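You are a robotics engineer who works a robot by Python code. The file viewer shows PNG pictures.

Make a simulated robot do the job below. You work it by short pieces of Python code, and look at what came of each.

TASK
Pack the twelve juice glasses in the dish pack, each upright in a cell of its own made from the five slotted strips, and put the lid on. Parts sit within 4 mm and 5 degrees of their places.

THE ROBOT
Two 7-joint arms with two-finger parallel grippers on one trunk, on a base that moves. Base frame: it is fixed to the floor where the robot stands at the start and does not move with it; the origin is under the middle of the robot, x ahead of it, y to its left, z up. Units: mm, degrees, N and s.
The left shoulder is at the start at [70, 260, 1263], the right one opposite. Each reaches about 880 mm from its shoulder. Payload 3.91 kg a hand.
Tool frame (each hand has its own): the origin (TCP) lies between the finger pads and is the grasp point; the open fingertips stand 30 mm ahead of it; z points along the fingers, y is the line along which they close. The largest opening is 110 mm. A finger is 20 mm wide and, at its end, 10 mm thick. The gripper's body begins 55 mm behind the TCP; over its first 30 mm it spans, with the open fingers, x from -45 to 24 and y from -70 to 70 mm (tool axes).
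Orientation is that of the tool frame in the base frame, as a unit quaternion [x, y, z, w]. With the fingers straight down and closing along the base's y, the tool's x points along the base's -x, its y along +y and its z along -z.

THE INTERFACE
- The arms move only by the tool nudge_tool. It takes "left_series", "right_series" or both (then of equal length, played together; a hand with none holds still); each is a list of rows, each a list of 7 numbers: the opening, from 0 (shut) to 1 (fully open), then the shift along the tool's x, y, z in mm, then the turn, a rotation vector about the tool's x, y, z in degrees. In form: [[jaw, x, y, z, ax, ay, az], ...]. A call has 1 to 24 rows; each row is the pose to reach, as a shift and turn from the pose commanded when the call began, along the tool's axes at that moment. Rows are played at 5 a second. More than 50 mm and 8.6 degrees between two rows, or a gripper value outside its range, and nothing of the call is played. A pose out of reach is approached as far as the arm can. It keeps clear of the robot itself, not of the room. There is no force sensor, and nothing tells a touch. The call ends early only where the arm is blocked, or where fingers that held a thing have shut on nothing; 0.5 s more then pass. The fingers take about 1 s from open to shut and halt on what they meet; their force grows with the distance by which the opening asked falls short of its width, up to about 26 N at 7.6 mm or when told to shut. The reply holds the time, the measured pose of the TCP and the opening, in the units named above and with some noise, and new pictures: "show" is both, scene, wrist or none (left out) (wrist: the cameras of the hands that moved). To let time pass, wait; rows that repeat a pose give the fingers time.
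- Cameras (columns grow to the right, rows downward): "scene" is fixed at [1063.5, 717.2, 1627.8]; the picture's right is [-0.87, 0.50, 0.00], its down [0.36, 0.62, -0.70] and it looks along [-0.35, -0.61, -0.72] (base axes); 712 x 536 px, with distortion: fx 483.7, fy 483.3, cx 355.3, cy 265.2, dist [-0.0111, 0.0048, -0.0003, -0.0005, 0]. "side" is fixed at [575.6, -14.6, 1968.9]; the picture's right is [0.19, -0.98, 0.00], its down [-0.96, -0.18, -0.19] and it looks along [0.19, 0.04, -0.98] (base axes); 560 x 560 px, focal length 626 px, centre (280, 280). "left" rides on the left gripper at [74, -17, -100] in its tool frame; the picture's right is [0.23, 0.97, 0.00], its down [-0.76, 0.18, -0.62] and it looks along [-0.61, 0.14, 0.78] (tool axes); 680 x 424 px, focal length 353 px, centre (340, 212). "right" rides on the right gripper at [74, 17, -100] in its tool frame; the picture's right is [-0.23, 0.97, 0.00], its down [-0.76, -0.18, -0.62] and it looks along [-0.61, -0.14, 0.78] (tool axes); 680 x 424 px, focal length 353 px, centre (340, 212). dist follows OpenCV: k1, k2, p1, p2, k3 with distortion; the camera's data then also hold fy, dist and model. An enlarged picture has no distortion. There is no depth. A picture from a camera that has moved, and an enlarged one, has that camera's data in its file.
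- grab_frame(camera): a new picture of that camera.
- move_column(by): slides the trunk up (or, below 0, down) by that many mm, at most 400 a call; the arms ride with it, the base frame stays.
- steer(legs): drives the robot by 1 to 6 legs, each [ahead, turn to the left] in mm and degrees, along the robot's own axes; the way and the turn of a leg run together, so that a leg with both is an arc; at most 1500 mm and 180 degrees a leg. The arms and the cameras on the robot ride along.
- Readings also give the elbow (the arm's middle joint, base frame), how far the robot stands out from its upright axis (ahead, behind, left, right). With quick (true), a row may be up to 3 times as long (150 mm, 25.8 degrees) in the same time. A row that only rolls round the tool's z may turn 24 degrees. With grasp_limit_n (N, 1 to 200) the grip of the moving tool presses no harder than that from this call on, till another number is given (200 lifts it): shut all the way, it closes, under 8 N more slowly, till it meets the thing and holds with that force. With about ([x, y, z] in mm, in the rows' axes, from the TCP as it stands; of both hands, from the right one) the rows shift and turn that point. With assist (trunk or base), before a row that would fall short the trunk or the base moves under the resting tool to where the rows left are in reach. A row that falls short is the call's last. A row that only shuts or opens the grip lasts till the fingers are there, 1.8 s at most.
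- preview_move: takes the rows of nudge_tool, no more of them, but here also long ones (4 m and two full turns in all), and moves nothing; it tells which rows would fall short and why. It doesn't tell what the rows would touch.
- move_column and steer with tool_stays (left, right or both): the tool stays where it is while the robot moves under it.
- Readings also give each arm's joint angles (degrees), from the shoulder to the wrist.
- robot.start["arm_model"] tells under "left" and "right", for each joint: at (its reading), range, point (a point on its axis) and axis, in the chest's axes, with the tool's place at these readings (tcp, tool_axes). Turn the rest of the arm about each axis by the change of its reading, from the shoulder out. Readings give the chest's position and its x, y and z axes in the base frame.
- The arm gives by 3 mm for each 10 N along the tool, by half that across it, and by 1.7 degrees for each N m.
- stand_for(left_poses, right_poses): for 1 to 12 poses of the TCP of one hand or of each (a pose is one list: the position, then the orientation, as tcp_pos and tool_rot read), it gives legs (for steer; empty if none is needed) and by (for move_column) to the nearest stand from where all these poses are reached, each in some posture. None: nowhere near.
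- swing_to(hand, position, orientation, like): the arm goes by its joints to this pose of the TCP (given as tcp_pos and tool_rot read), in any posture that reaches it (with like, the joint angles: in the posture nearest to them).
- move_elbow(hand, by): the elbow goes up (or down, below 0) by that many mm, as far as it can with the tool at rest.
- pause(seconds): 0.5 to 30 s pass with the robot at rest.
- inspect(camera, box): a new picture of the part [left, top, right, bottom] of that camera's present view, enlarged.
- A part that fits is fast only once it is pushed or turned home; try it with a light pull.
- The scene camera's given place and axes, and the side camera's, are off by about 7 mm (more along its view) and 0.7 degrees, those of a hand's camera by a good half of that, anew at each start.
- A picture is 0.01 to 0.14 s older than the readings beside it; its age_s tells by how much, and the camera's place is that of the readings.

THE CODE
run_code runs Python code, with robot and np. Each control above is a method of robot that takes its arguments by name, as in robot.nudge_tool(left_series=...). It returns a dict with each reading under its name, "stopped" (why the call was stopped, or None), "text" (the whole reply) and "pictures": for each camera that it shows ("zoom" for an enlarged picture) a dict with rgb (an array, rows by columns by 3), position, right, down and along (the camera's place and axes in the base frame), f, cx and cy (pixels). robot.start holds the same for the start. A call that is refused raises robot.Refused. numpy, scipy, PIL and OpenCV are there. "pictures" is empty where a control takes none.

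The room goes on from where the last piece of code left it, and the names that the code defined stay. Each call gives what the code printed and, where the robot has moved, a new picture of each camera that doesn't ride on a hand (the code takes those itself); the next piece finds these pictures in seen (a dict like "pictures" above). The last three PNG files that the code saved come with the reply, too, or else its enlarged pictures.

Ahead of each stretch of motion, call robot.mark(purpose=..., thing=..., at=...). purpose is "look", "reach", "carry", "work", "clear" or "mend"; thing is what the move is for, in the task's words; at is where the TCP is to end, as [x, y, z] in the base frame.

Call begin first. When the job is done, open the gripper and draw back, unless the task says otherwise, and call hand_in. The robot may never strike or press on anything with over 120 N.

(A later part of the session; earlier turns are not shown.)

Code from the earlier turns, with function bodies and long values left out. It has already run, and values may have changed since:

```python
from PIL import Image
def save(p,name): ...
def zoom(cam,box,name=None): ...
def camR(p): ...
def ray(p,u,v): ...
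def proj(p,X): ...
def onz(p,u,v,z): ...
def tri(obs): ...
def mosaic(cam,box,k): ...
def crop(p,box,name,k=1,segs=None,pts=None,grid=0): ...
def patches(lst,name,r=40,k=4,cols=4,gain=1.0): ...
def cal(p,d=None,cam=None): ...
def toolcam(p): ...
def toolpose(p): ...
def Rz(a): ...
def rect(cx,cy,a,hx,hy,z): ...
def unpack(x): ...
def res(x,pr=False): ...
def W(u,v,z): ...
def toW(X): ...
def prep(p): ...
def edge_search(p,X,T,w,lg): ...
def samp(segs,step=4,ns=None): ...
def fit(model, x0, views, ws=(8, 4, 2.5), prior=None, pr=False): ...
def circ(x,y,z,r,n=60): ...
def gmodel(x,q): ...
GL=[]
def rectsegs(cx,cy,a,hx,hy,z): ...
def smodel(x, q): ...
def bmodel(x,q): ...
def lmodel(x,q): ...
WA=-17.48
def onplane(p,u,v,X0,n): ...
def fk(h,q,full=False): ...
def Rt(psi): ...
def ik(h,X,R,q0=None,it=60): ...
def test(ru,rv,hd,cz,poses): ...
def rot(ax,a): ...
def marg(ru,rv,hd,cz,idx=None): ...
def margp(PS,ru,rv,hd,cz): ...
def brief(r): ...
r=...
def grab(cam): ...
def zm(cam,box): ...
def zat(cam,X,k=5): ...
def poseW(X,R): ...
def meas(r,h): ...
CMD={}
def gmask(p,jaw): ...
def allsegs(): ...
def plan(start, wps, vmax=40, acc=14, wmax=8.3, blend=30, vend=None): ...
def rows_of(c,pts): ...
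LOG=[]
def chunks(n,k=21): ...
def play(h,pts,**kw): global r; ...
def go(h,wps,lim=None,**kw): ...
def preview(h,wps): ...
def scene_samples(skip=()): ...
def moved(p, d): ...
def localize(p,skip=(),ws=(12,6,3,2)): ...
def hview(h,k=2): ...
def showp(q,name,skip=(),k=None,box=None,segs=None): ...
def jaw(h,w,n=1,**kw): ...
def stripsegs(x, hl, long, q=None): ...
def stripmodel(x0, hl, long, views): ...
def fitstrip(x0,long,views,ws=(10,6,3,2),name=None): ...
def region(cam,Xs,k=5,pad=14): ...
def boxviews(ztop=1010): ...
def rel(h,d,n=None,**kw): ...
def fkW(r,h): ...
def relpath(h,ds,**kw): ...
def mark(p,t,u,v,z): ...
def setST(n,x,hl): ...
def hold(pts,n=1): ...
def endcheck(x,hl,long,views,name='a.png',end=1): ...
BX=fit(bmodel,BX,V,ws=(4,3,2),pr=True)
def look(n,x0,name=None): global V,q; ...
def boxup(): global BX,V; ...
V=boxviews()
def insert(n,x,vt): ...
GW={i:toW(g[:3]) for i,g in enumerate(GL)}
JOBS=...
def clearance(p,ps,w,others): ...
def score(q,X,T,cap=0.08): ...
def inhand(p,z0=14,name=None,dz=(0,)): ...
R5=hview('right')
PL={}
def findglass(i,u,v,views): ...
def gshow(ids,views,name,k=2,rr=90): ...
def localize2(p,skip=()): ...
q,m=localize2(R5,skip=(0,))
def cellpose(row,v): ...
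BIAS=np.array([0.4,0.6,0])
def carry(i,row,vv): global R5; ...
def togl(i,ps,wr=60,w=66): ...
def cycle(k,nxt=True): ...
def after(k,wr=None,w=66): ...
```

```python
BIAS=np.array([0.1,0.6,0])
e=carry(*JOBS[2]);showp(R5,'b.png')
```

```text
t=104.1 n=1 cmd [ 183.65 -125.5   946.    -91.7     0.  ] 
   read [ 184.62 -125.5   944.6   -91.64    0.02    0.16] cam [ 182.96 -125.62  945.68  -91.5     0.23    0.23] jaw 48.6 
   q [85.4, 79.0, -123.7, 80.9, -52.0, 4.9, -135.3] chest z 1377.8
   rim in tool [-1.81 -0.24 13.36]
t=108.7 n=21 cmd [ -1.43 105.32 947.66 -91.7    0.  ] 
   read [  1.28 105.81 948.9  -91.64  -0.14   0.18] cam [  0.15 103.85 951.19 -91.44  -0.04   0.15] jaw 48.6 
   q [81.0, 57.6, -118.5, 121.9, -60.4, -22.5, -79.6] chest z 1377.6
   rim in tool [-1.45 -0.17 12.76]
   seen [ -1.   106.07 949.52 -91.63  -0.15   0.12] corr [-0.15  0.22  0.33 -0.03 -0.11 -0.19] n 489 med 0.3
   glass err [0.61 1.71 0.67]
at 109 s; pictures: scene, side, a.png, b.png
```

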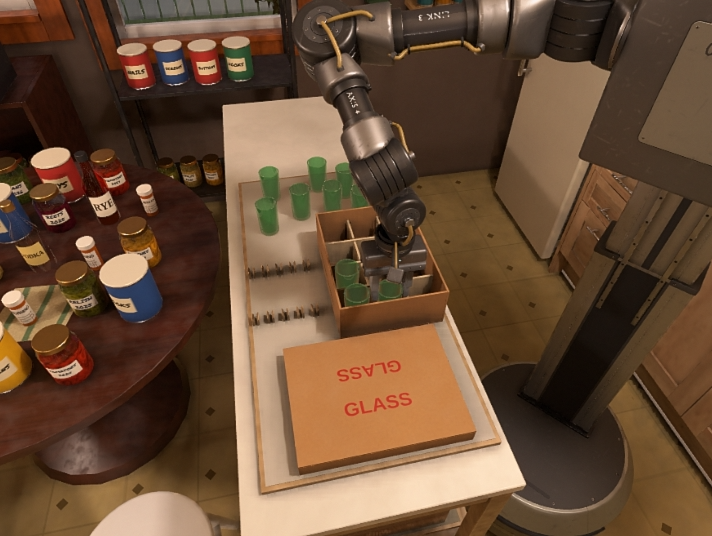

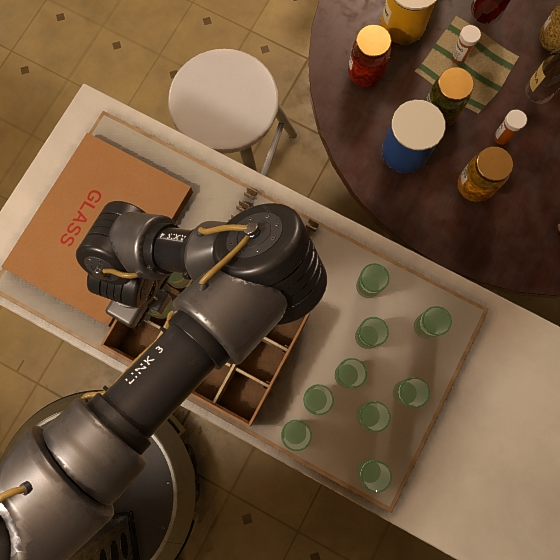

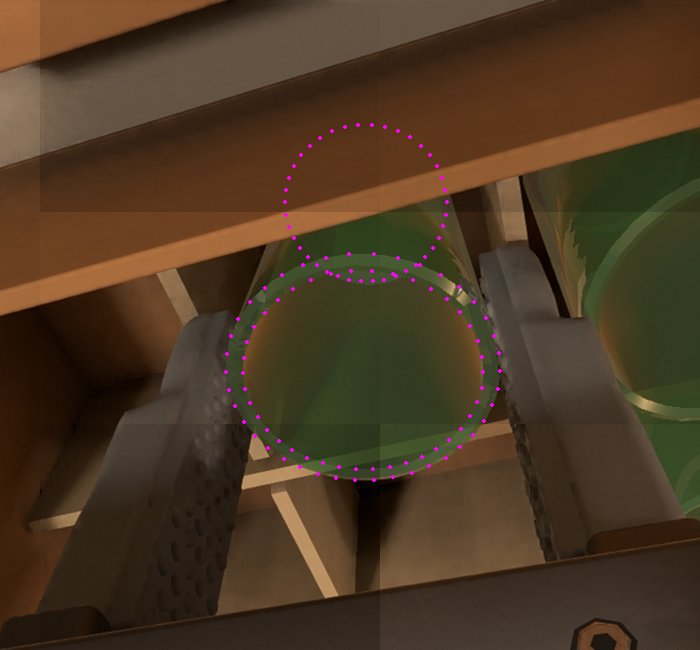

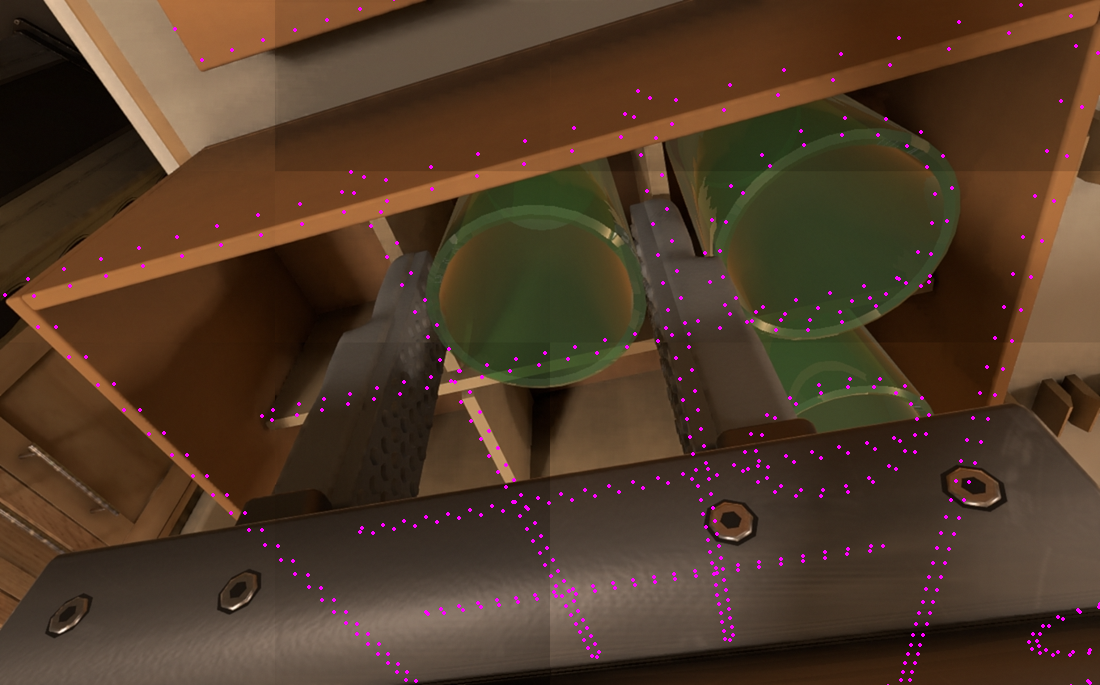

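```python
BIAS=np.array([0.0,0.2,0])
ok=after(2,wr=65);findglass(0,*cellpose(1,102)[:2],V);gshow([0,2],V,'c.png',1.5);print(ok)
```

```text
t=109.5 n=1 cmd [ -1.43 105.32 947.66 -91.7   65.  ] 
   read [ -1.02 104.78 948.1  -91.64  -0.14   0.18] cam [ -0.05 102.81 947.53 -91.54  -0.03   0.21] jaw 64.2 
   q [80.7, 57.6, -118.5, 121.8, -60.2, -22.8, -79.8] chest z 1377.2
t=113.7 n=18 cmd [ 210.35 -207.27  946.   -134.7    66.  ] 
   read [ 211.43 -207.95  945.9  -134.64    0.22    0.14] cam [ 210.84 -209.77  945.69 -134.6     0.03    0.34] jaw 64.3 
   q [79.6, 79.7, -121.8, 64.4, -50.3, 15.3, -105.4] chest z 1377.6
   rim in tool [-0.56 -0.22 12.92]
   n 751 med 0.15 inl 0.98
box [ -1.3    0.51 941.81] 0.30096363323889364
glass 2 in box frame [  1.59 103.65 936.26]
glass 0 in box frame [ 65.34 101.59 936.21]
True
at 114 s; pictures: scene, side, b.png, c.png
```

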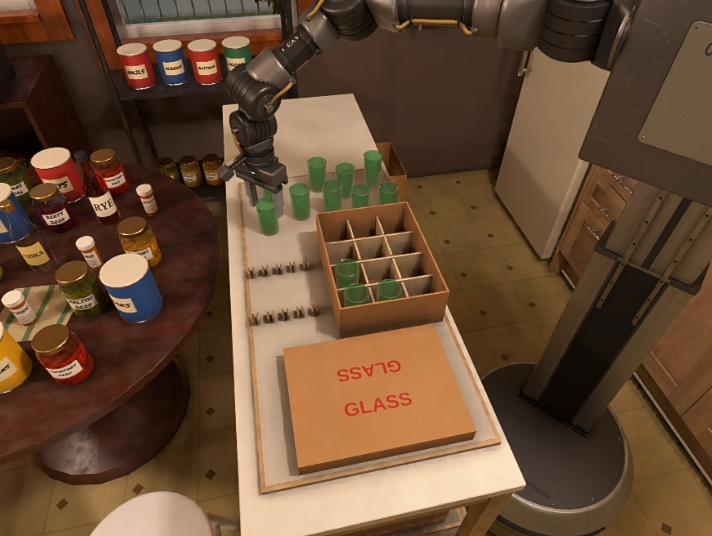

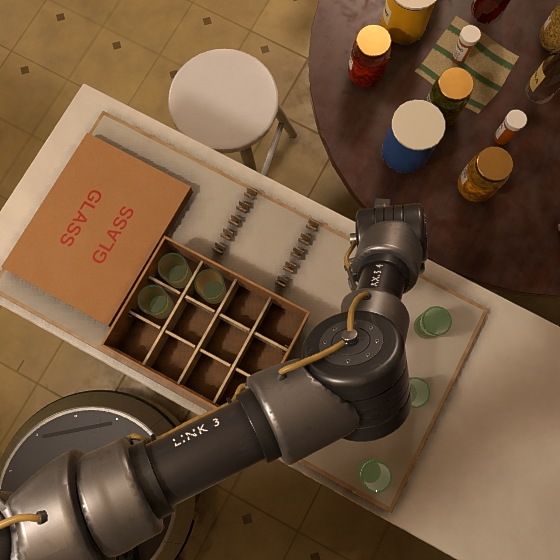

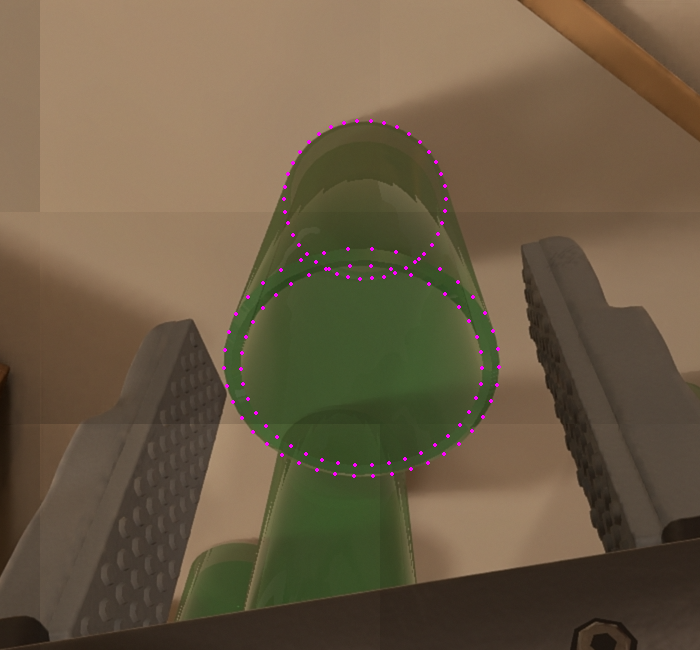

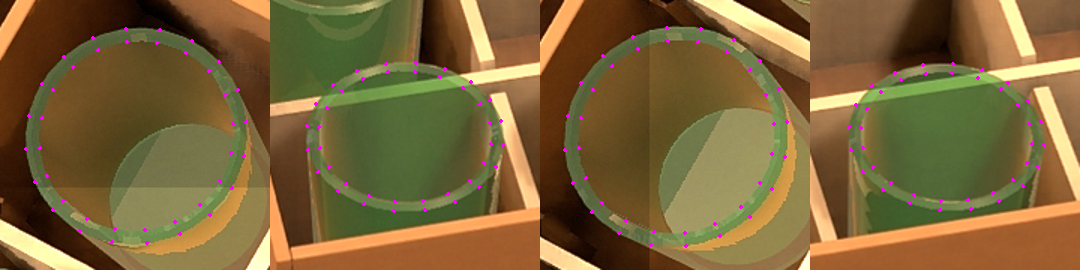

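```python
for k in(3,4):
    if not cycle(k): print('halt',k);break
```

```text
t=114.7 n=1 cmd [ 210.35 -207.27  946.   -134.7     0.  ] 
   read [ 211.59 -208.11  946.3  -134.64    0.28    0.23] cam [ 211.06 -209.79  946.04 -134.59    0.1     0.39] jaw 49.3 
   q [79.7, 79.7, -121.7, 64.3, -50.4, 15.4, -105.5] chest z 1377.6
   rim in tool [-0.42 -0.19 13.37]
t=119.4 n=21 cmd [  -1.05   34.88  947.67 -134.7     0.  ] 
   read [  -0.28   33.19  949.6  -134.64    0.12    0.2 ] cam [  -0.32   33.1   949.37 -134.66   -0.01    0.17] jaw 49.3 
   q [79.6, 70.0, -119.6, 124.4, -57.5, -24.1, -47.9] chest z 1380.1
   rim in tool [-0.28 -0.2  13.28]
   seen [   0.18   33.86  949.47 -134.81    0.16    0.12] corr [ 0.    0.26  0.1  -0.05  0.17 -0.14] n 623 med 0.31
   glass err [ 1.32 -0.71  0.09]
t=120.3 n=1 cmd [  -1.05   34.88  947.67 -134.7    60.  ] 
   read [  -0.37   33.16  949.4  -134.64    0.12    0.2 ] cam [  -0.41   33.02  949.07 -134.65    0.01    0.2 ] jaw 60.0 
   q [79.6, 70.0, -119.6, 124.4, -57.4, -24.1, -47.9] chest z 1380.1
t=124.8 n=19 cmd [ 193.78 -331.58  946.   -149.7    66.  ] 
   read [ 193.17 -331.75  945.3  -149.66    0.06   -0.15] cam [ 195.13 -332.26  945.85 -149.47    0.     -0.13] jaw 66.1 
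   q [66.9, 82.3, -120.7, 47.7, -43.4, 30.0, -101.7] chest z 1376.9
   rim in tool [-1.92  0.87 13.28]
   n 774 med 0.15 inl 0.99
box [ -1.31   0.52 941.81] 0.2967660352094015
glass 3 in box frame [  1.19  33.34 936.23]
t=126.8 n=1 cmd [ 193.78 -331.58  946.   -149.7     0.  ] 
   read [ 194.81 -331.97  944.5  -149.66    0.1    -0.05] cam [ 195.42 -333.84  946.55 -149.42    0.01   -0.08] jaw 49.3 
   q [66.8, 82.3, -120.7, 47.3, -43.4, 30.4, -101.8] chest z 1376.9
   rim in tool [-2.47 -0.21 12.68]
t=131.4 n=22 cmd [  69.51  -31.87  946.98 -149.7     0.  ] 
   read [  67.65  -31.7   948.1  -149.66    0.1    -0.05] cam [  67.87  -33.47  949.58 -149.47    0.02   -0.11] jaw 49.3 
   q [60.8, 80.1, -94.0, 110.9, -60.5, -15.7, -54.4] chest z 1380.8
   rim in tool [-2.38 -0.21 12.65]
   seen [  68.39  -31.68  948.85 -149.67    0.24   -0.14] corr [ 0.02 -0.21  0.27 -0.03  0.22 -0.2 ] n 661 med 0.35
   glass err [-1.04  0.44  0.09]
t=132.2 n=1 cmd [  69.51  -31.87  946.98 -149.7    60.  ] 
   read [  67.91  -31.52  947.8  -149.66    0.1    -0.05] cam [  68.04  -33.33  949.37 -149.46    0.02   -0.12] jaw 60.4 
   q [60.8, 80.1, -94.0, 110.9, -60.5, -15.7, -54.4] chest z 1380.8
t=135.6 n=15 cmd [ 127.72 -246.96  946.   -134.7    66.  ] 
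   read [ 127.6  -247.04  946.6  -134.64    0.35   -0.08] cam [ 127.67 -248.59  946.15 -134.64    0.18   -0.07] jaw 66.1 
   q [58.6, 93.2, -102.5, 82.5, -46.8, 6.9, -104.3] chest z 1378.9
   rim in tool [-0.61 -0.29 14.13]
   n 800 med 0.14 inl 1.0
box [ -1.31   0.52 941.81] 0.29715345977996677
glass 4 in box frame [ 67.58 -33.86 936.12]
at 136 s; pictures: scene, side, a.png, b.png, c.png
```

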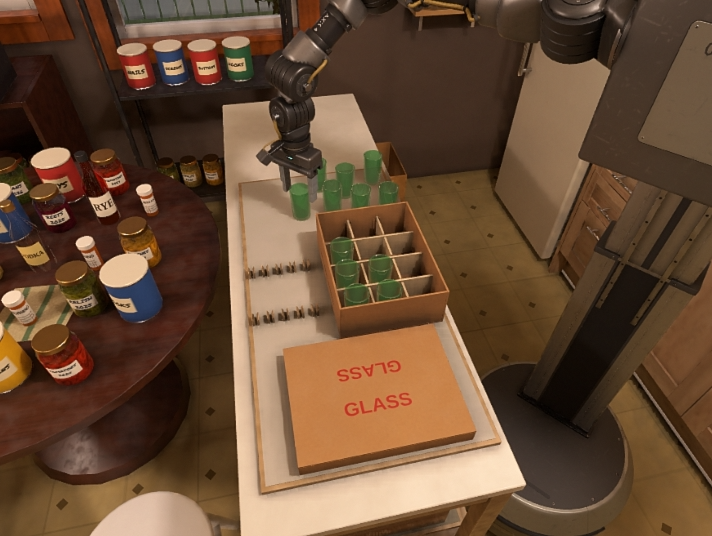

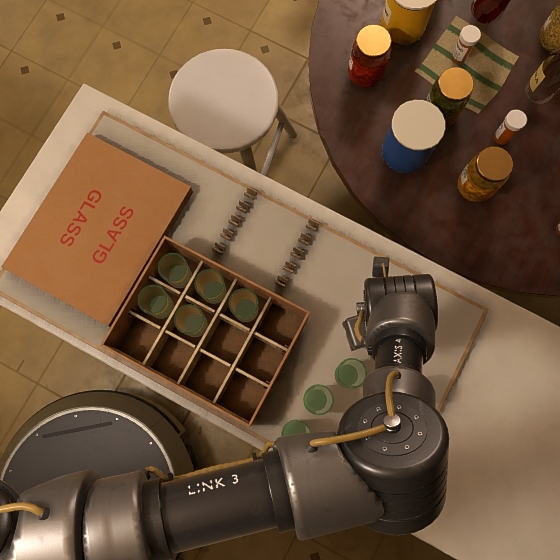

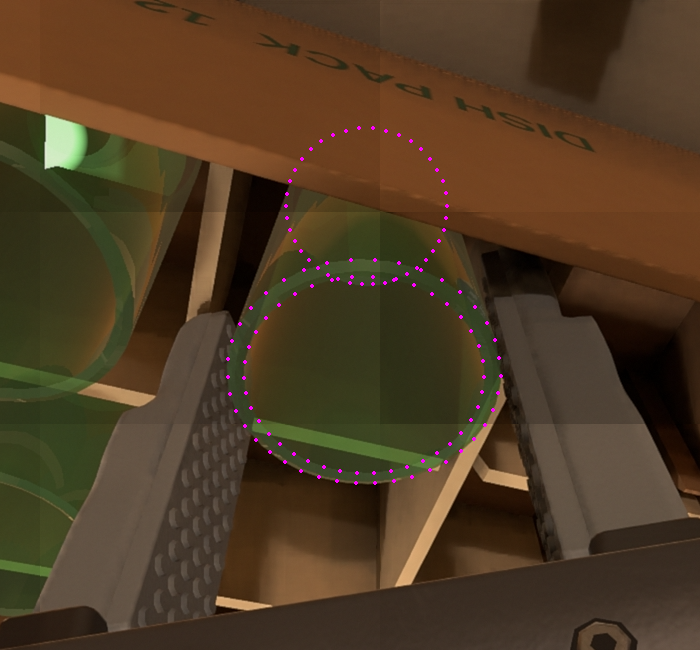

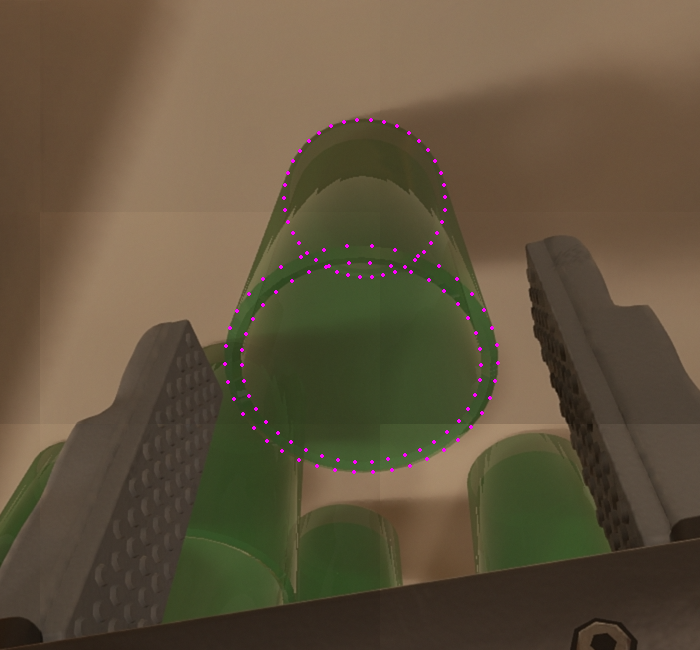

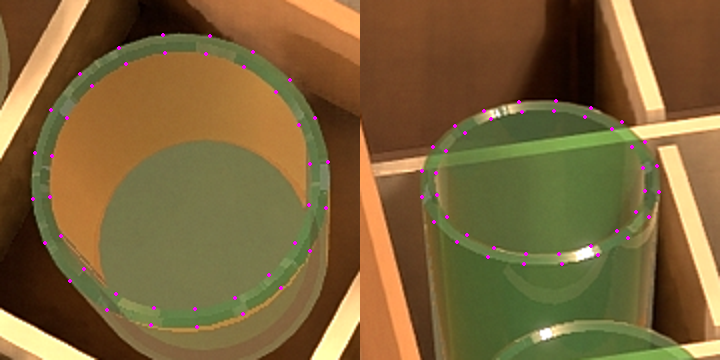

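```python
def togl(i,ps,wr=60,w=66):
    rest=[GW[j] for j in GW if j not in PL and j!=i and j!=CUR]
    ps=min((p for p in ps+np.arange(-45,46,3.) if clearance(GW[i],p,w,rest)>=8),key=lambda p:abs(p-ps))
    g=GW[i]+BIAS+Rt(ps)@[-.7,0,0];c=CMD['right'].copy()
    mark('clear','juice glass',c[0],c[1],1000)
    jaw('right',wr)
    mark('reach','juice glass',g[0],g[1],946)
    go('right',[(c[0],c[1],976,c[3],wr,10),(c[0],c[1],1004,c[3],wr),(g[0],g[1],1004,ps,w),(g[0],g[1],975,ps,w,15),(g[0],g[1],946+BIAS[2],ps,w,9)],blend=20)
    return inhand(hview('right'),name='b.png')
def carry(i,row,vv):
    global R5,CUR
    CUR=i
    jaw('right',0,grasp_limit_n=14);assert 46<r['right_gripper_width']<52
    x=inhand(hview('right'));u,v,ps=cellpose(row,vv);c=CMD['right'].copy();corner=row and abs(vv)>100
    t0=np.array([u,v,0])-Rt(ps)@[x[0],x[1],0]*(.5 if corner else 1);t=t0+BIAS;zt=936+x[2]-1.7+BIAS[2]
    mark('carry','juice glass',u,v,950)
    w=[(c[0],c[1],960,c[3],0,18),(c[0],c[1],1066,c[3],0),(t[0],t[1],1066,ps,0),(t[0],t[1],1020,ps,0,22),(t[0],t[1],977,ps,0,13 if corner else 15)]
    if corner:
        go('right',w,blend=22);q,m=localize2(hview('right'),skip=(i,));e=m[:2]-t0[:2];print('   at rim',e);assert np.abs(e).max()<2.2
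        t[:2]-=.5*e;go('right',[(t[0],t[1],970,ps,0,5),(t[0],t[1],956,ps,0,8),(t[0],t[1],zt,ps,0,4)],acc=5,blend=3)
    else: go('right',w+[(t[0],t[1],956,ps,0,10),(t[0],t[1],zt,ps,0,4)],blend=22)
    R5=hview('right');x=inhand(R5,name='a.png',dz=(0,-1,1));q,m=localize2(R5,skip=(i,))
    g=m[:3]+Rt(ps)@x;e=g-[u,v,936.1];print('   glass err',e);return e
for k in(5,6):
    if not cycle(k): print('halt',k);break
```

```text
t=137.0 n=1 cmd [ 127.72 -246.96  946.   -134.7     0.  ] 
   read [ 126.68 -247.43  946.6  -134.64    0.41    0.02] cam [ 127.81 -248.17  947.02 -134.72    0.25   -0.06] jaw 49.1 
   q [58.6, 93.3, -102.4, 82.5, -46.9, 7.0, -104.3] chest z 1378.9
   rim in tool [-0.12 -0.23 14.78]
time: 139.9
left_tcp_pos: [682.9, 886.9, 1264.9]
left_tool_rot: [-0.189, 0.982, -0.001, 0.001]
left_gripper_width: 110.1
left_joint angles: [118.1, 25.3, -112.2, 83.3, -83.8, 26.1, 144.5]
left_elbow: [447.7, 948.5, 1535.7]
right_tcp_pos: [701.3, -77.6, 1070.6]
right_tool_rot: [0.971, 0.24, -0.002, -0.001]
right_gripper_width: 3.5
right_joint angles: [63.9, 103.6, -81.1, 106.9, -72.6, 1.0, -92.1]
right_elbow: [489.6, -144.5, 1404.1]
right joints allow a turn about the tool's z of: [260.0, -80.0]
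trunk travel left (down, up): [-887.0, 53.0]
robot x, y, heading: [234.7, 442.1, 21.8]
stands out: [635.0, 284.0, 476.0, 711.0]
chest position: [234.1, 439.7, 1377.1]
chest axes: [[0.9289, 0.3704, -0.0002], [-0.3704, 0.9289, -0.0001], [0.0002, 0.0001, 1.0]]
stopped in row 6 (right hand): the held thing left the tool; the commanded pose is now the measured one
Traceback (most recent call last):
  File "code48", line 26, in cycle
    i,row,vv=JOBS[k];e=carry(i,row,vv);u,v,_=cellpose(row,vv)
                       ~~~~~^^^^^^^^^^
  File "code52", line 22, in carry
    else: go('right',w+[(t[0],t[1],956,ps,0,10),(t[0],t[1],zt,ps,0,4)],blend=22)
          ~~^^^^^^^^^^^^^^^^^^^^^^^^^^^^^^^^^^^^^^^^^^^^^^^^^^^^^^^^^^^^^^^^^^^^
  File "code21", line 64, in go
    return play(h,plan(CMD[h],wps,**kw),**({'grasp_limit_n':lim} if lim else {}))
  File "code21", line 59, in play
    if r['stopped'] or 'short' in r['text']: print(r['text']); raise RuntimeError('stopped')
                                                               ^^^^^^^^^^^^^^^^^^^^^^^^^^^^^
RuntimeError: stopped
at 140 s; pictures: scene, side, 1175_zoom.png, 1176_zoom.png, 1177_zoom.png
```

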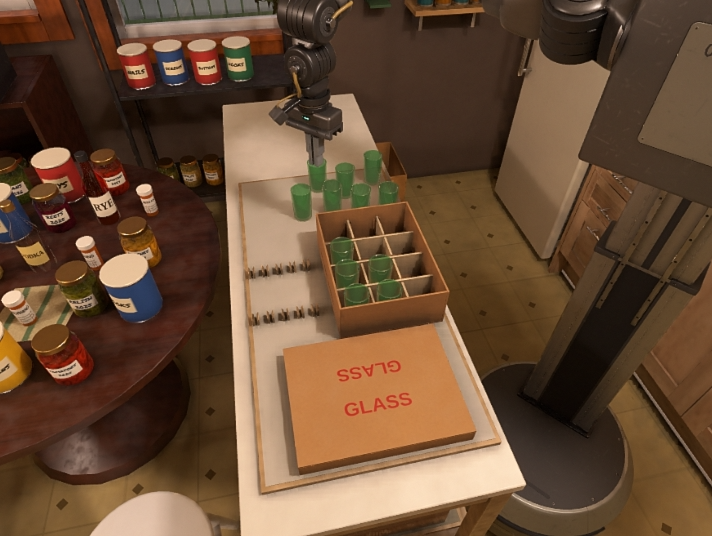

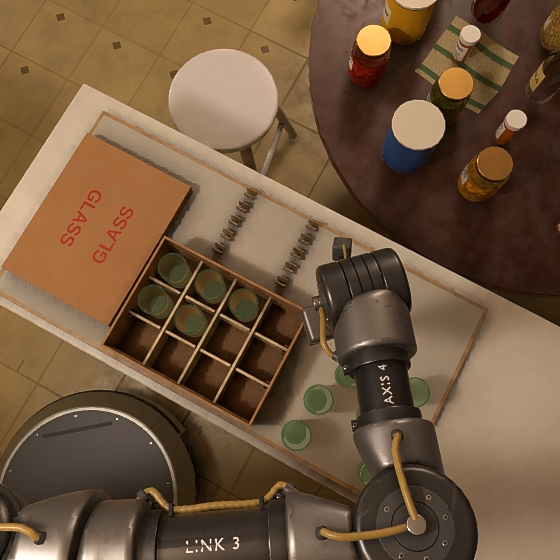

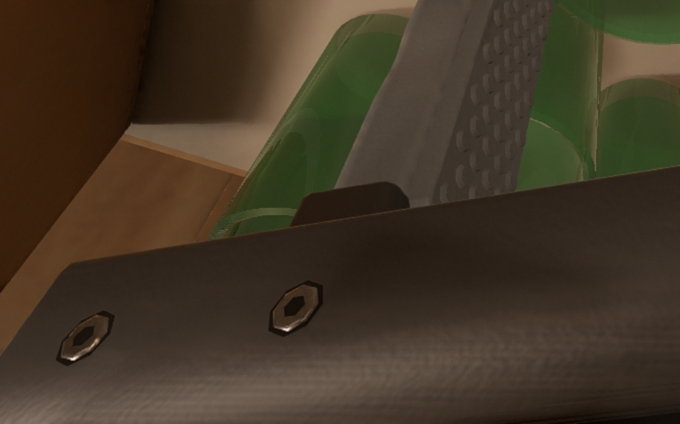

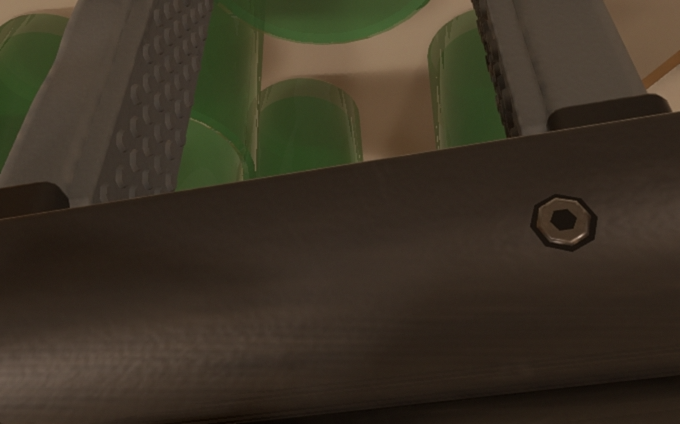

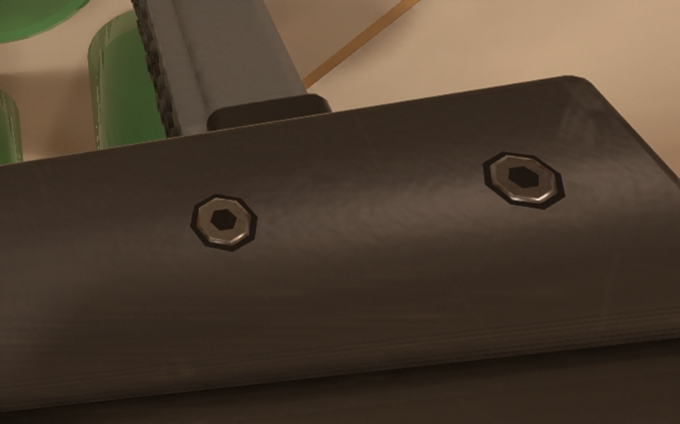

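```python
brief(r)
R5=hview('right');q,m=localize2(R5,skip=(5,))
Z=region('scene',[W(u,v,z) for u in(-110,170) for v in(-380,-190) for z in(850,935)])
def refit(i,views,z=931.9,rad=14):
    qs=[]
    for p in views: prep(p);qs.append(cal(p))
    u,v,_=GW[i]
    best=max((sum(score(q,*gmodel([*W(u+a,v+b,z),24.9,21.9],None)) for q in qs),a,b) for a in np.arange(-rad,rad+.1,.5) for b in np.arange(-rad,rad+.1,.5))
    x=fit(gmodel,[*W(u+best[1],v+best[2],z),24.9,21.9],views,ws=(3,2),prior=[3,3,2,.05,.05],pr=True);print(i,toW(x[:3]),'moved',toW(x[:3])-GW[i]);return x
g5=refit(5,[q,Z]);GL[5]=g5
for j in(6,10): refit(j,[q,Z],rad=3)
showp(q,'a.png');crop(Z,[0,0,Z['rgb'].shape[1],Z['rgb'].shape[0]],'b.png',1.4)
```

```text
{'stopped': 'stopped in row 6 (right hand): the held thing left the tool; the commanded pose is now the measured one', 'time': 139.9, 'robot x, y, heading': [234.7, 442.1, 21.8], 'chest position': [234.1, 439.7, 1377.1]}
left W [-215.14  726.78 1264.9 ] yaw,tv,tu [39.27 -0.16 -0.05] jaw 110.1 [118.1, 25.3, -112.2, 83.3, -83.8, 26.1, 144.5]
right W [  92.12 -187.65 1070.6 ] yaw,tv,tu [-134.75    0.26   -0.02] jaw 3.5 [63.9, 103.6, -81.1, 106.9, -72.6, 1.0, -92.1]
   seen [  92.78 -185.98 1069.73 -134.72    0.4    -0.22] corr [ 1.02  0.59 -0.47 -0.2   0.33 -0.09] n 926 med 0.34
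   n 243 med 0.15 inl 0.94
5 [ 124.87 -244.33  931.93] moved [-2.86  2.82  0.2 ]
   n 183 med 0.24 inl 0.95
6 [  49.52 -246.02  932.1 ] moved [0.06 0.23 0.16]
   n 229 med 0.23 inl 0.9
10 [  70.39 -350.77  931.82] moved [ 0.02  0.03 -0.08]
at 140 s; pictures: a.png, b.png
```

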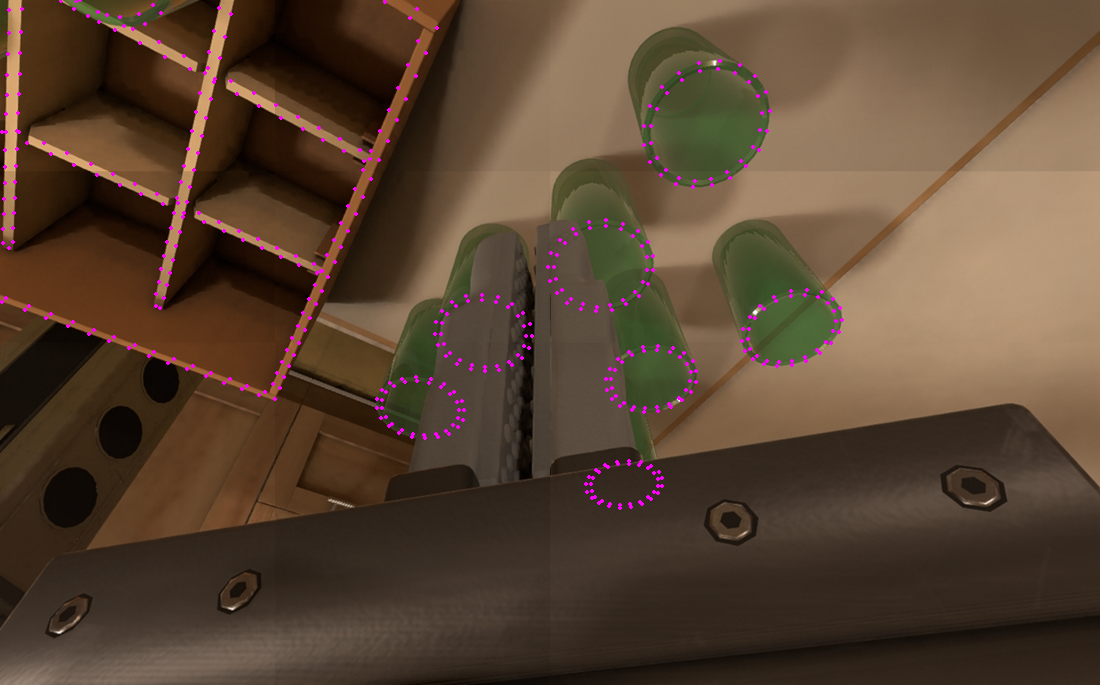

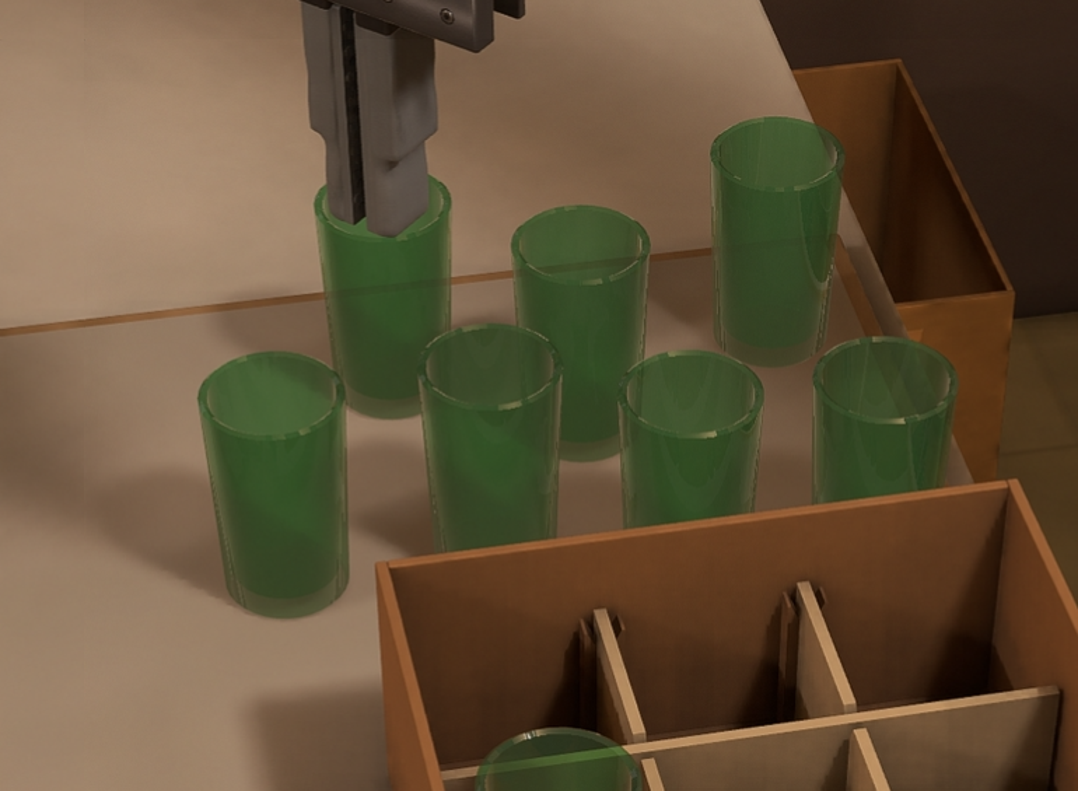

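```python
GW[5]=toW(g5[:3]);CMD['right']=np.array([92.4,-186.7,1070.1,-134.73,4]);g=GW[5];ps=-134.7
mark('mend','juice glass',g[0],g[1],943.5)
go('right',[(g[0],g[1],1020,ps,66,25),(g[0],g[1],975,ps,66,15),(g[0],g[1],943.5,ps,66,9)],blend=20)
x=inhand(hview('right'),z0=11.5,name='a.png',dz=(-1,0,1))
if np.abs(x[:2]).max()<3:
    jaw('right',0,grasp_limit_n=200);x=inhand(hview('right'),z0=x[2],name='b.png')
    relpath('right',[(0,0,3),(0,0,7)]);x=inhand(hview('right'),z0=x[2],dz=(0,2,4,6),name='c.png')
```

```text
t=142.7 n=11 cmd [ 124.87 -244.33  943.5  -134.7    66.  ] 
   read [ 124.46 -245.4   942.4  -134.75    0.16    0.04] cam [ 124.91 -246.68  943.52 -134.68    0.07    0.08] jaw 65.8 
   q [52.8, 93.3, -97.7, 83.6, -45.5, 6.6, -103.3] chest z 1377.1
   rim in tool [-0.82  0.24 11.16]
t=144.2 n=1 cmd [ 124.87 -244.33  943.5  -134.7     0.  ] 
   read [ 124.49 -245.5   942.3  -134.75    0.22    0.14] cam [ 124.96 -246.81  943.4  -134.69    0.07    0.11] jaw 48.4 
   q [52.7, 93.3, -97.7, 83.5, -45.5, 6.7, -103.3] chest z 1377.1
   rim in tool [-0.89 -0.23 11.08]
t=145.1 n=2 cmd [ 124.87 -244.33  950.5  -134.7     0.  ] 
   read [ 124.4  -245.21  949.6  -134.75    0.16    0.04] cam [ 124.54 -245.56  950.59 -134.54    0.07    0.12] jaw 48.4 
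   q [53.1, 94.1, -96.8, 84.5, -46.6, 6.4, -103.3] chest z 1377.0
   rim in tool [-0.89 -0.24 11.08]
at 145 s; pictures: scene, side, a.png, b.png, c.png
```

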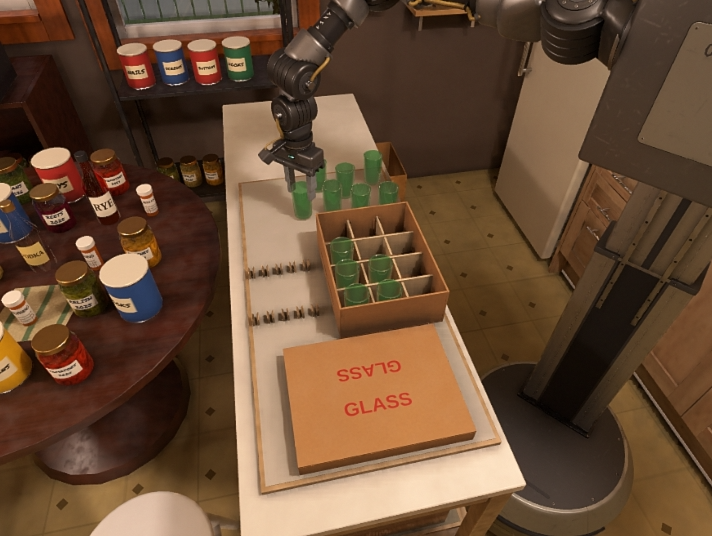

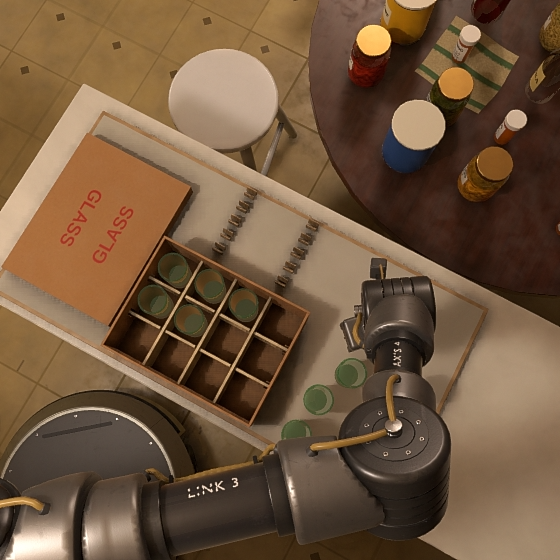

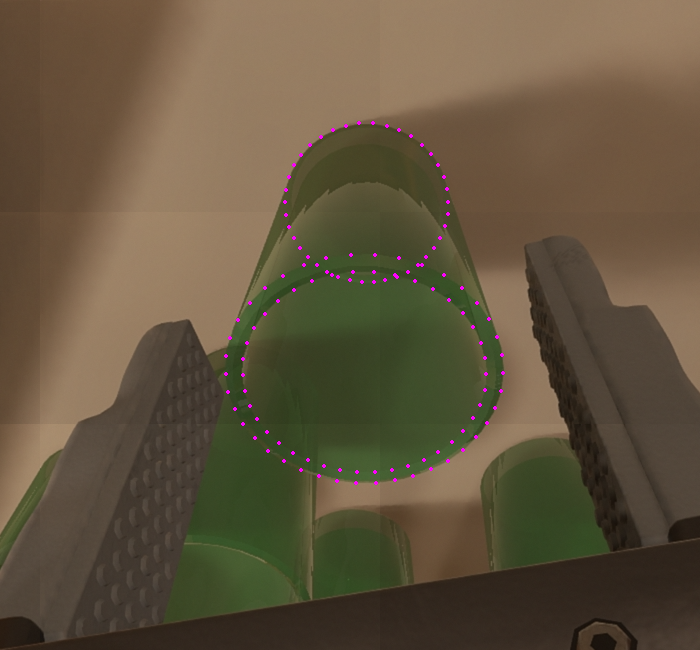

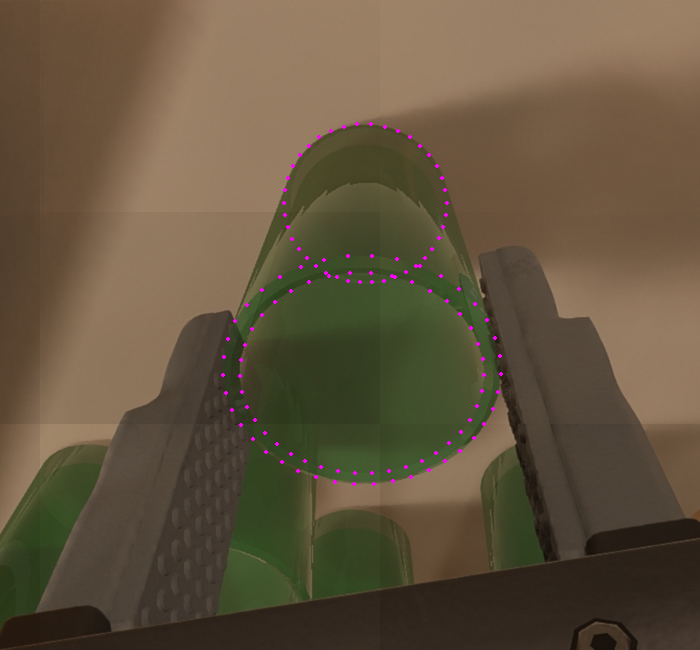

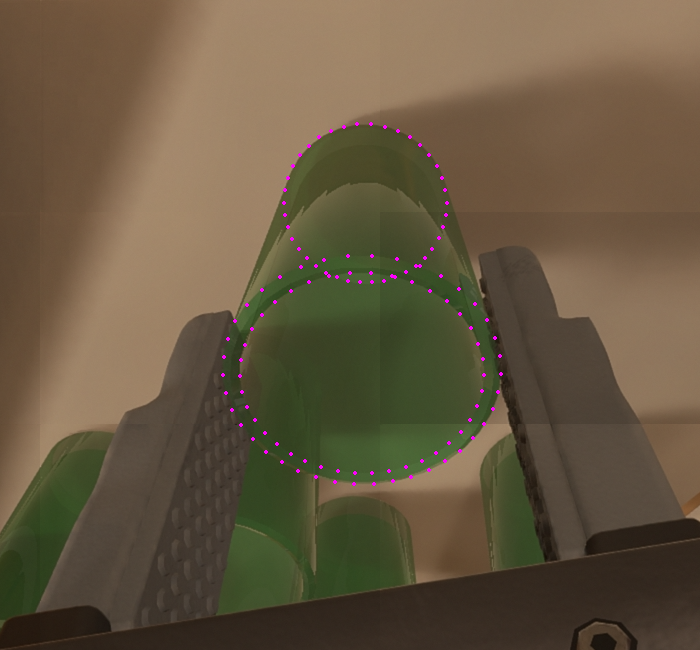

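```python
ZP=943.8;BIAS=np.array([0.,0.3,0])
def togl(i,ps,wr=60,w=66,zp=None):
    rest=[GW[j] for j in GW if j not in PL and j!=i and j!=CUR];zp=zp or ZP
    ps=min((p for p in ps+np.arange(-45,46,3.) if clearance(GW[i],p,w,rest)>=8),key=lambda p:abs(p-ps))
    g=GW[i]+BIAS+Rt(ps)@[-.7,0,0];c=CMD['right'].copy()
    mark('clear','juice glass',c[0],c[1],1000)
    jaw('right',wr)
    mark('reach','juice glass',g[0],g[1],zp)
    go('right',[(c[0],c[1],976,c[3],wr,10),(c[0],c[1],1004,c[3],wr),(g[0],g[1],1004,ps,w),(g[0],g[1],975,ps,w,15),(g[0],g[1],zp+BIAS[2],ps,w,9)],blend=20)
    return inhand(hview('right'),z0=zp-932,dz=(-1,0,1),name='b.png')
def after(k,wr=None,w=66):
    i,row,vv=JOBS[k];u,v,_=cellpose(row,vv);j=JOBS[k+1]
    x=togl(j[0],cellpose(*j[1:])[2],wr=wr or (55 if row and abs(vv)>100 else 60),w=w,zp=ZP+(1.3 if j[1] and abs(j[2])>100 else 0));boxup();findglass(i,u,v,V);gshow([i],V,'c.png');return np.abs(x[:2]).max()<3.2
def carry(i,row,vv,held=False):
    global R5,CUR
    CUR=i
    if not held: jaw('right',0)
    assert 46<r['right_gripper_width']<52
    x=inhand(hview('right'),z0=12,dz=(-1.5,0,1.5));u,v,ps=cellpose(row,vv);c=CMD['right'].copy();corner=row and abs(vv)>100
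    t0=np.array([u,v,0])-Rt(ps)@[x[0],x[1],0]*(.5 if corner else 1);t=t0+BIAS;zt=936+x[2]-0.8+BIAS[2]
    mark('carry','juice glass',u,v,948)
    w=[(c[0],c[1],965,c[3],0,9),(c[0],c[1],1064,c[3],0,30),(t[0],t[1],1064,ps,0),(t[0],t[1],1020,ps,0,22),(t[0],t[1],977,ps,0,13 if corner else 15)]
    if corner:
        go('right',w,blend=22);q,m=localize2(hview('right'),skip=(i,));e=m[:2]-t0[:2];print('   at rim',e);assert np.abs(e).max()<2.2
        t[:2]-=.5*e;go('right',[(t[0],t[1],970,ps,0,5),(t[0],t[1],954,ps,0,8),(t[0],t[1],zt,ps,0,4)],acc=5,blend=3)
    else: go('right',w+[(t[0],t[1],954,ps,0,10),(t[0],t[1],zt,ps,0,4)],blend=22)
    R5=hview('right');x=inhand(R5,z0=x[2],name='a.png',dz=(0,-1,1));q,m=localize2(R5,skip=(i,))
    g=m[:3]+Rt(ps)@x;e=g-[u,v,936.1];print('   glass err',e);return e
e=carry(*JOBS[5],held=True)
if np.hypot(*e[:2])<2 and e[2]<1.3: print(after(5))
```

```text
rim in tool [-0.89 -0.23 11.08]
t=149.4 n=20 cmd [  -0.34  -32.71  946.28 -134.7     0.  ] 
   read [  -1.78  -32.28  947.2  -134.86    0.16    0.04] cam [  -0.91  -32.55  947.12 -134.72    0.03    0.15] jaw 48.4 
   q [51.9, 82.4, -89.9, 124.1, -59.7, -24.1, -61.0] chest z 1377.0
   rim in tool [-0.86 -0.21 11.03]
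   seen [  -0.46  -31.89  947.17 -134.82    0.14   -0.01] corr [-0.05  0.15  0.05 -0.17  0.11 -0.1 ] n 591 med 0.33
   glass err [-0.08  1.13  0.04]
t=149.9 n=1 cmd [  -0.34  -32.71  946.28 -134.7    60.  ] 
   read [  -0.59  -32.75  945.5  -134.64    0.     -0.  ] cam [  -0.58  -33.27  947.11 -134.69   -0.07    0.03] jaw 60.4 
   q [51.8, 82.3, -89.9, 124.0, -59.6, -24.3, -61.0] chest z 1376.9
t=153.8 n=17 cmd [  69.81 -350.92  945.1  -143.7    66.  ] 
   read [  70.27 -350.64  943.9  -143.41    0.1    -0.05] cam [  70.63 -351.6   944.64 -143.39    0.16   -0.08] jaw 66.2 
   q [51.3, 100.6, -111.6, 79.9, -31.4, 15.3, -101.0] chest z 1375.4
   rim in tool [-1.35  0.35 12.3 ]
   n 800 med 0.15 inl 1.0
box [ -1.31   0.52 941.81] 0.2967211867552315
glass 5 in box frame [  0.1  -32.97 936.15]
True
at 154 s; pictures: scene, side, a.png, b.png, c.png
```

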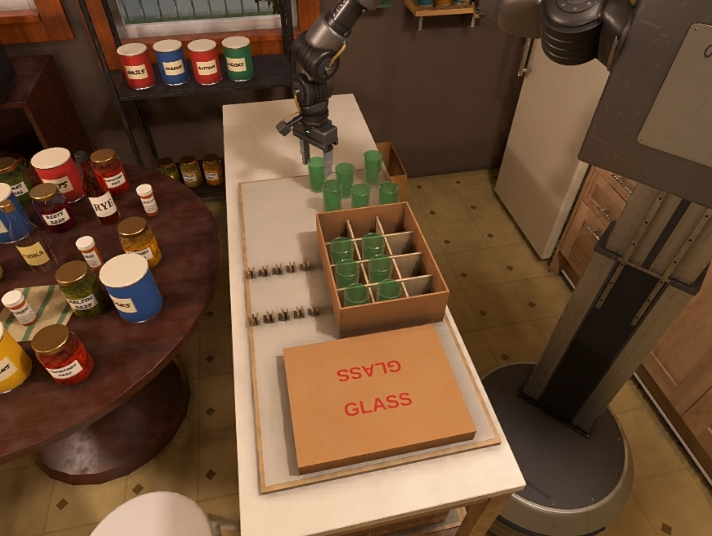

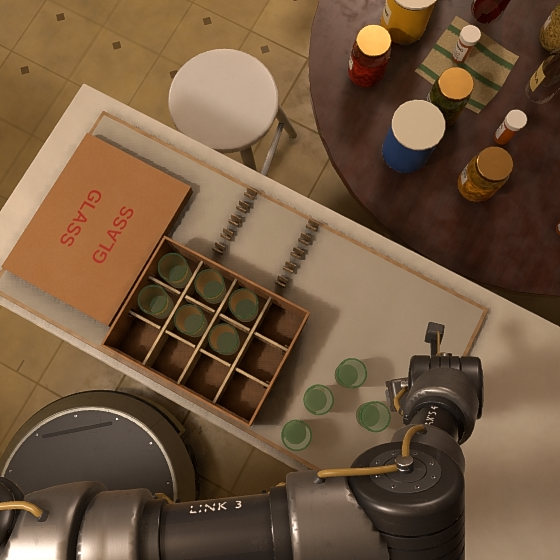

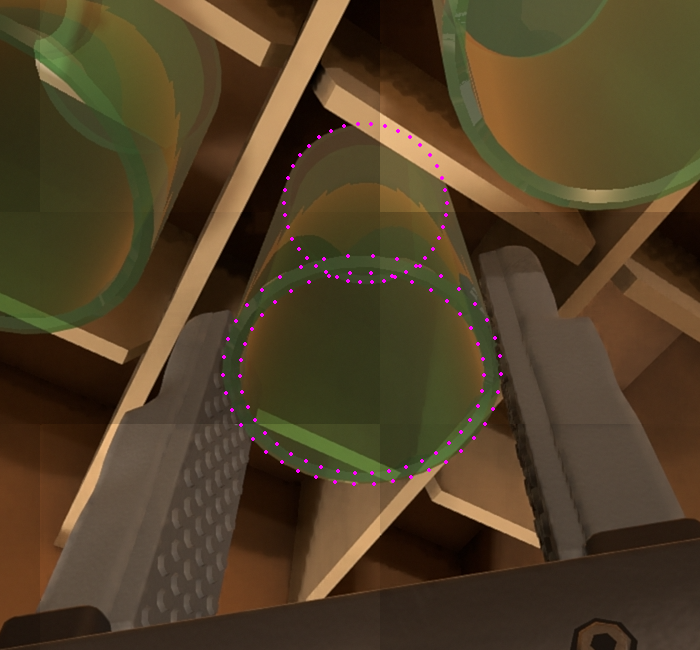

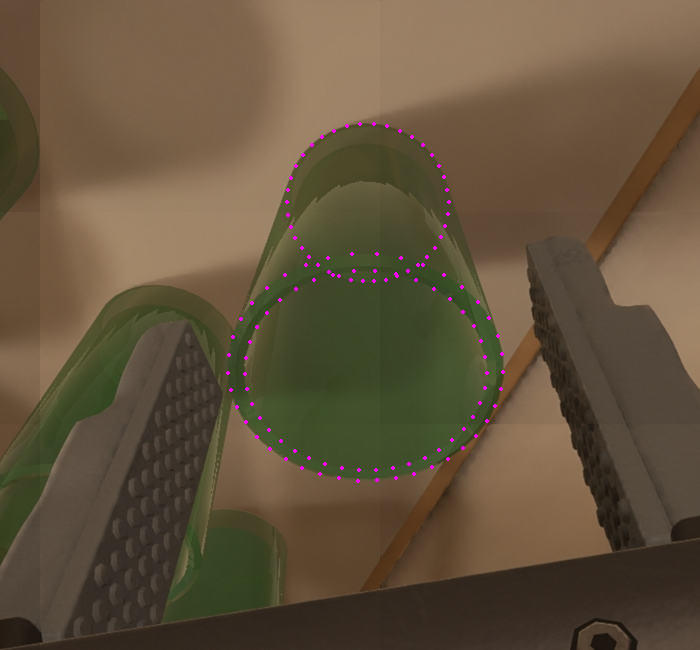

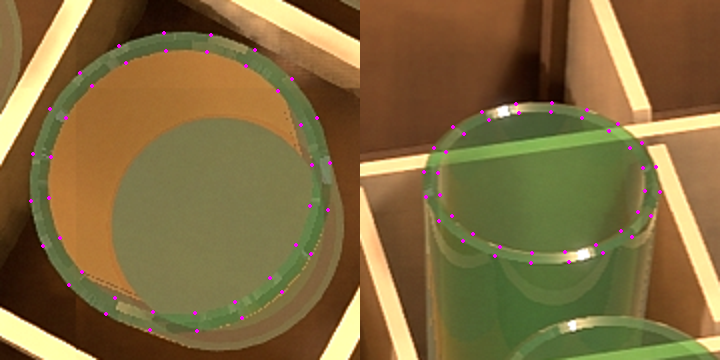

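```python
BIAS=np.array([0.,-0.3,0]);print(cycle(6))
```

```text
t=154.9 n=1 cmd [  69.81 -350.92  945.1  -143.7     0.  ] 
   read [  69.92 -350.86  943.6  -143.88    0.2    -0.1 ] cam [  71.08 -351.6   944.53 -143.93    0.17   -0.05] jaw 48.9 
   q [51.3, 100.6, -111.8, 79.9, -31.2, 15.3, -100.4] chest z 1375.4
   rim in tool [-1.2  -0.25 12.04]
t=158.9 n=17 cmd [  67.53 -100.89  977.   -134.7     0.  ] 
   read [  67.93 -100.18  977.5  -134.98    0.12    0.2 ] cam [  67.87 -100.65  979.1  -134.83    0.05    0.23] jaw 48.9 
   q [45.0, 91.1, -77.6, 112.3, -59.0, -10.9, -77.7] chest z 1378.0
   seen [  68.23  -99.03  977.37 -134.93    0.12    0.02] corr [-0.14  0.12  0.27 -0.21  0.07 -0.1 ] n 712 med 0.34
   at rim [0.7  1.56]
t=160.5 n=6 cmd [  67.18 -101.67  947.24 -134.7     0.  ] 
   read [  67.78 -100.02  948.7  -134.98    0.12    0.2 ] cam [  67.14 -100.55  947.28 -134.85   -0.      0.3 ] jaw 48.9 
   q [42.2, 88.7, -79.6, 109.1, -54.3, -12.2, -79.6] chest z 1378.0
   rim in tool [-1.12 -0.23 11.95]
   seen [  67.32  -99.47  947.97 -134.87    0.23   -0.12] corr [-0.32  0.58 -0.31 -0.42  0.23 -0.02] n 540 med 0.42
   glass err [-0.65  0.82 -0.07]
t=161.0 n=1 cmd [  67.18 -101.67  947.24 -134.7    55.  ] 
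   read [  67.84  -99.89  948.5  -134.98    0.12    0.2 ] cam [  67.19 -100.45  947.   -134.84    0.      0.29] jaw 54.7 
   q [42.2, 88.6, -79.6, 109.0, -54.3, -12.2, -79.6] chest z 1378.0
t=164.0 n=13 cmd [  48.85 -246.91  943.8  -149.7    66.  ] 
   read [  49.96 -246.85  943.9  -149.66    0.31   -0.14] cam [  50.22 -248.    943.89 -149.55    0.2    -0.07] jaw 64.8 
   q [40.9, 100.3, -96.6, 99.7, -34.7, -0.1, -82.4] chest z 1376.4
   rim in tool [-1.15  0.62 11.58]
   n 800 med 0.13 inl 1.0
box [ -1.33   0.47 941.81] 0.2819195608048375
glass 10 in box frame [  67.69 -100.75  936.  ]
True
at 164 s; pictures: scene, side, a.png, b.png, c.png
```

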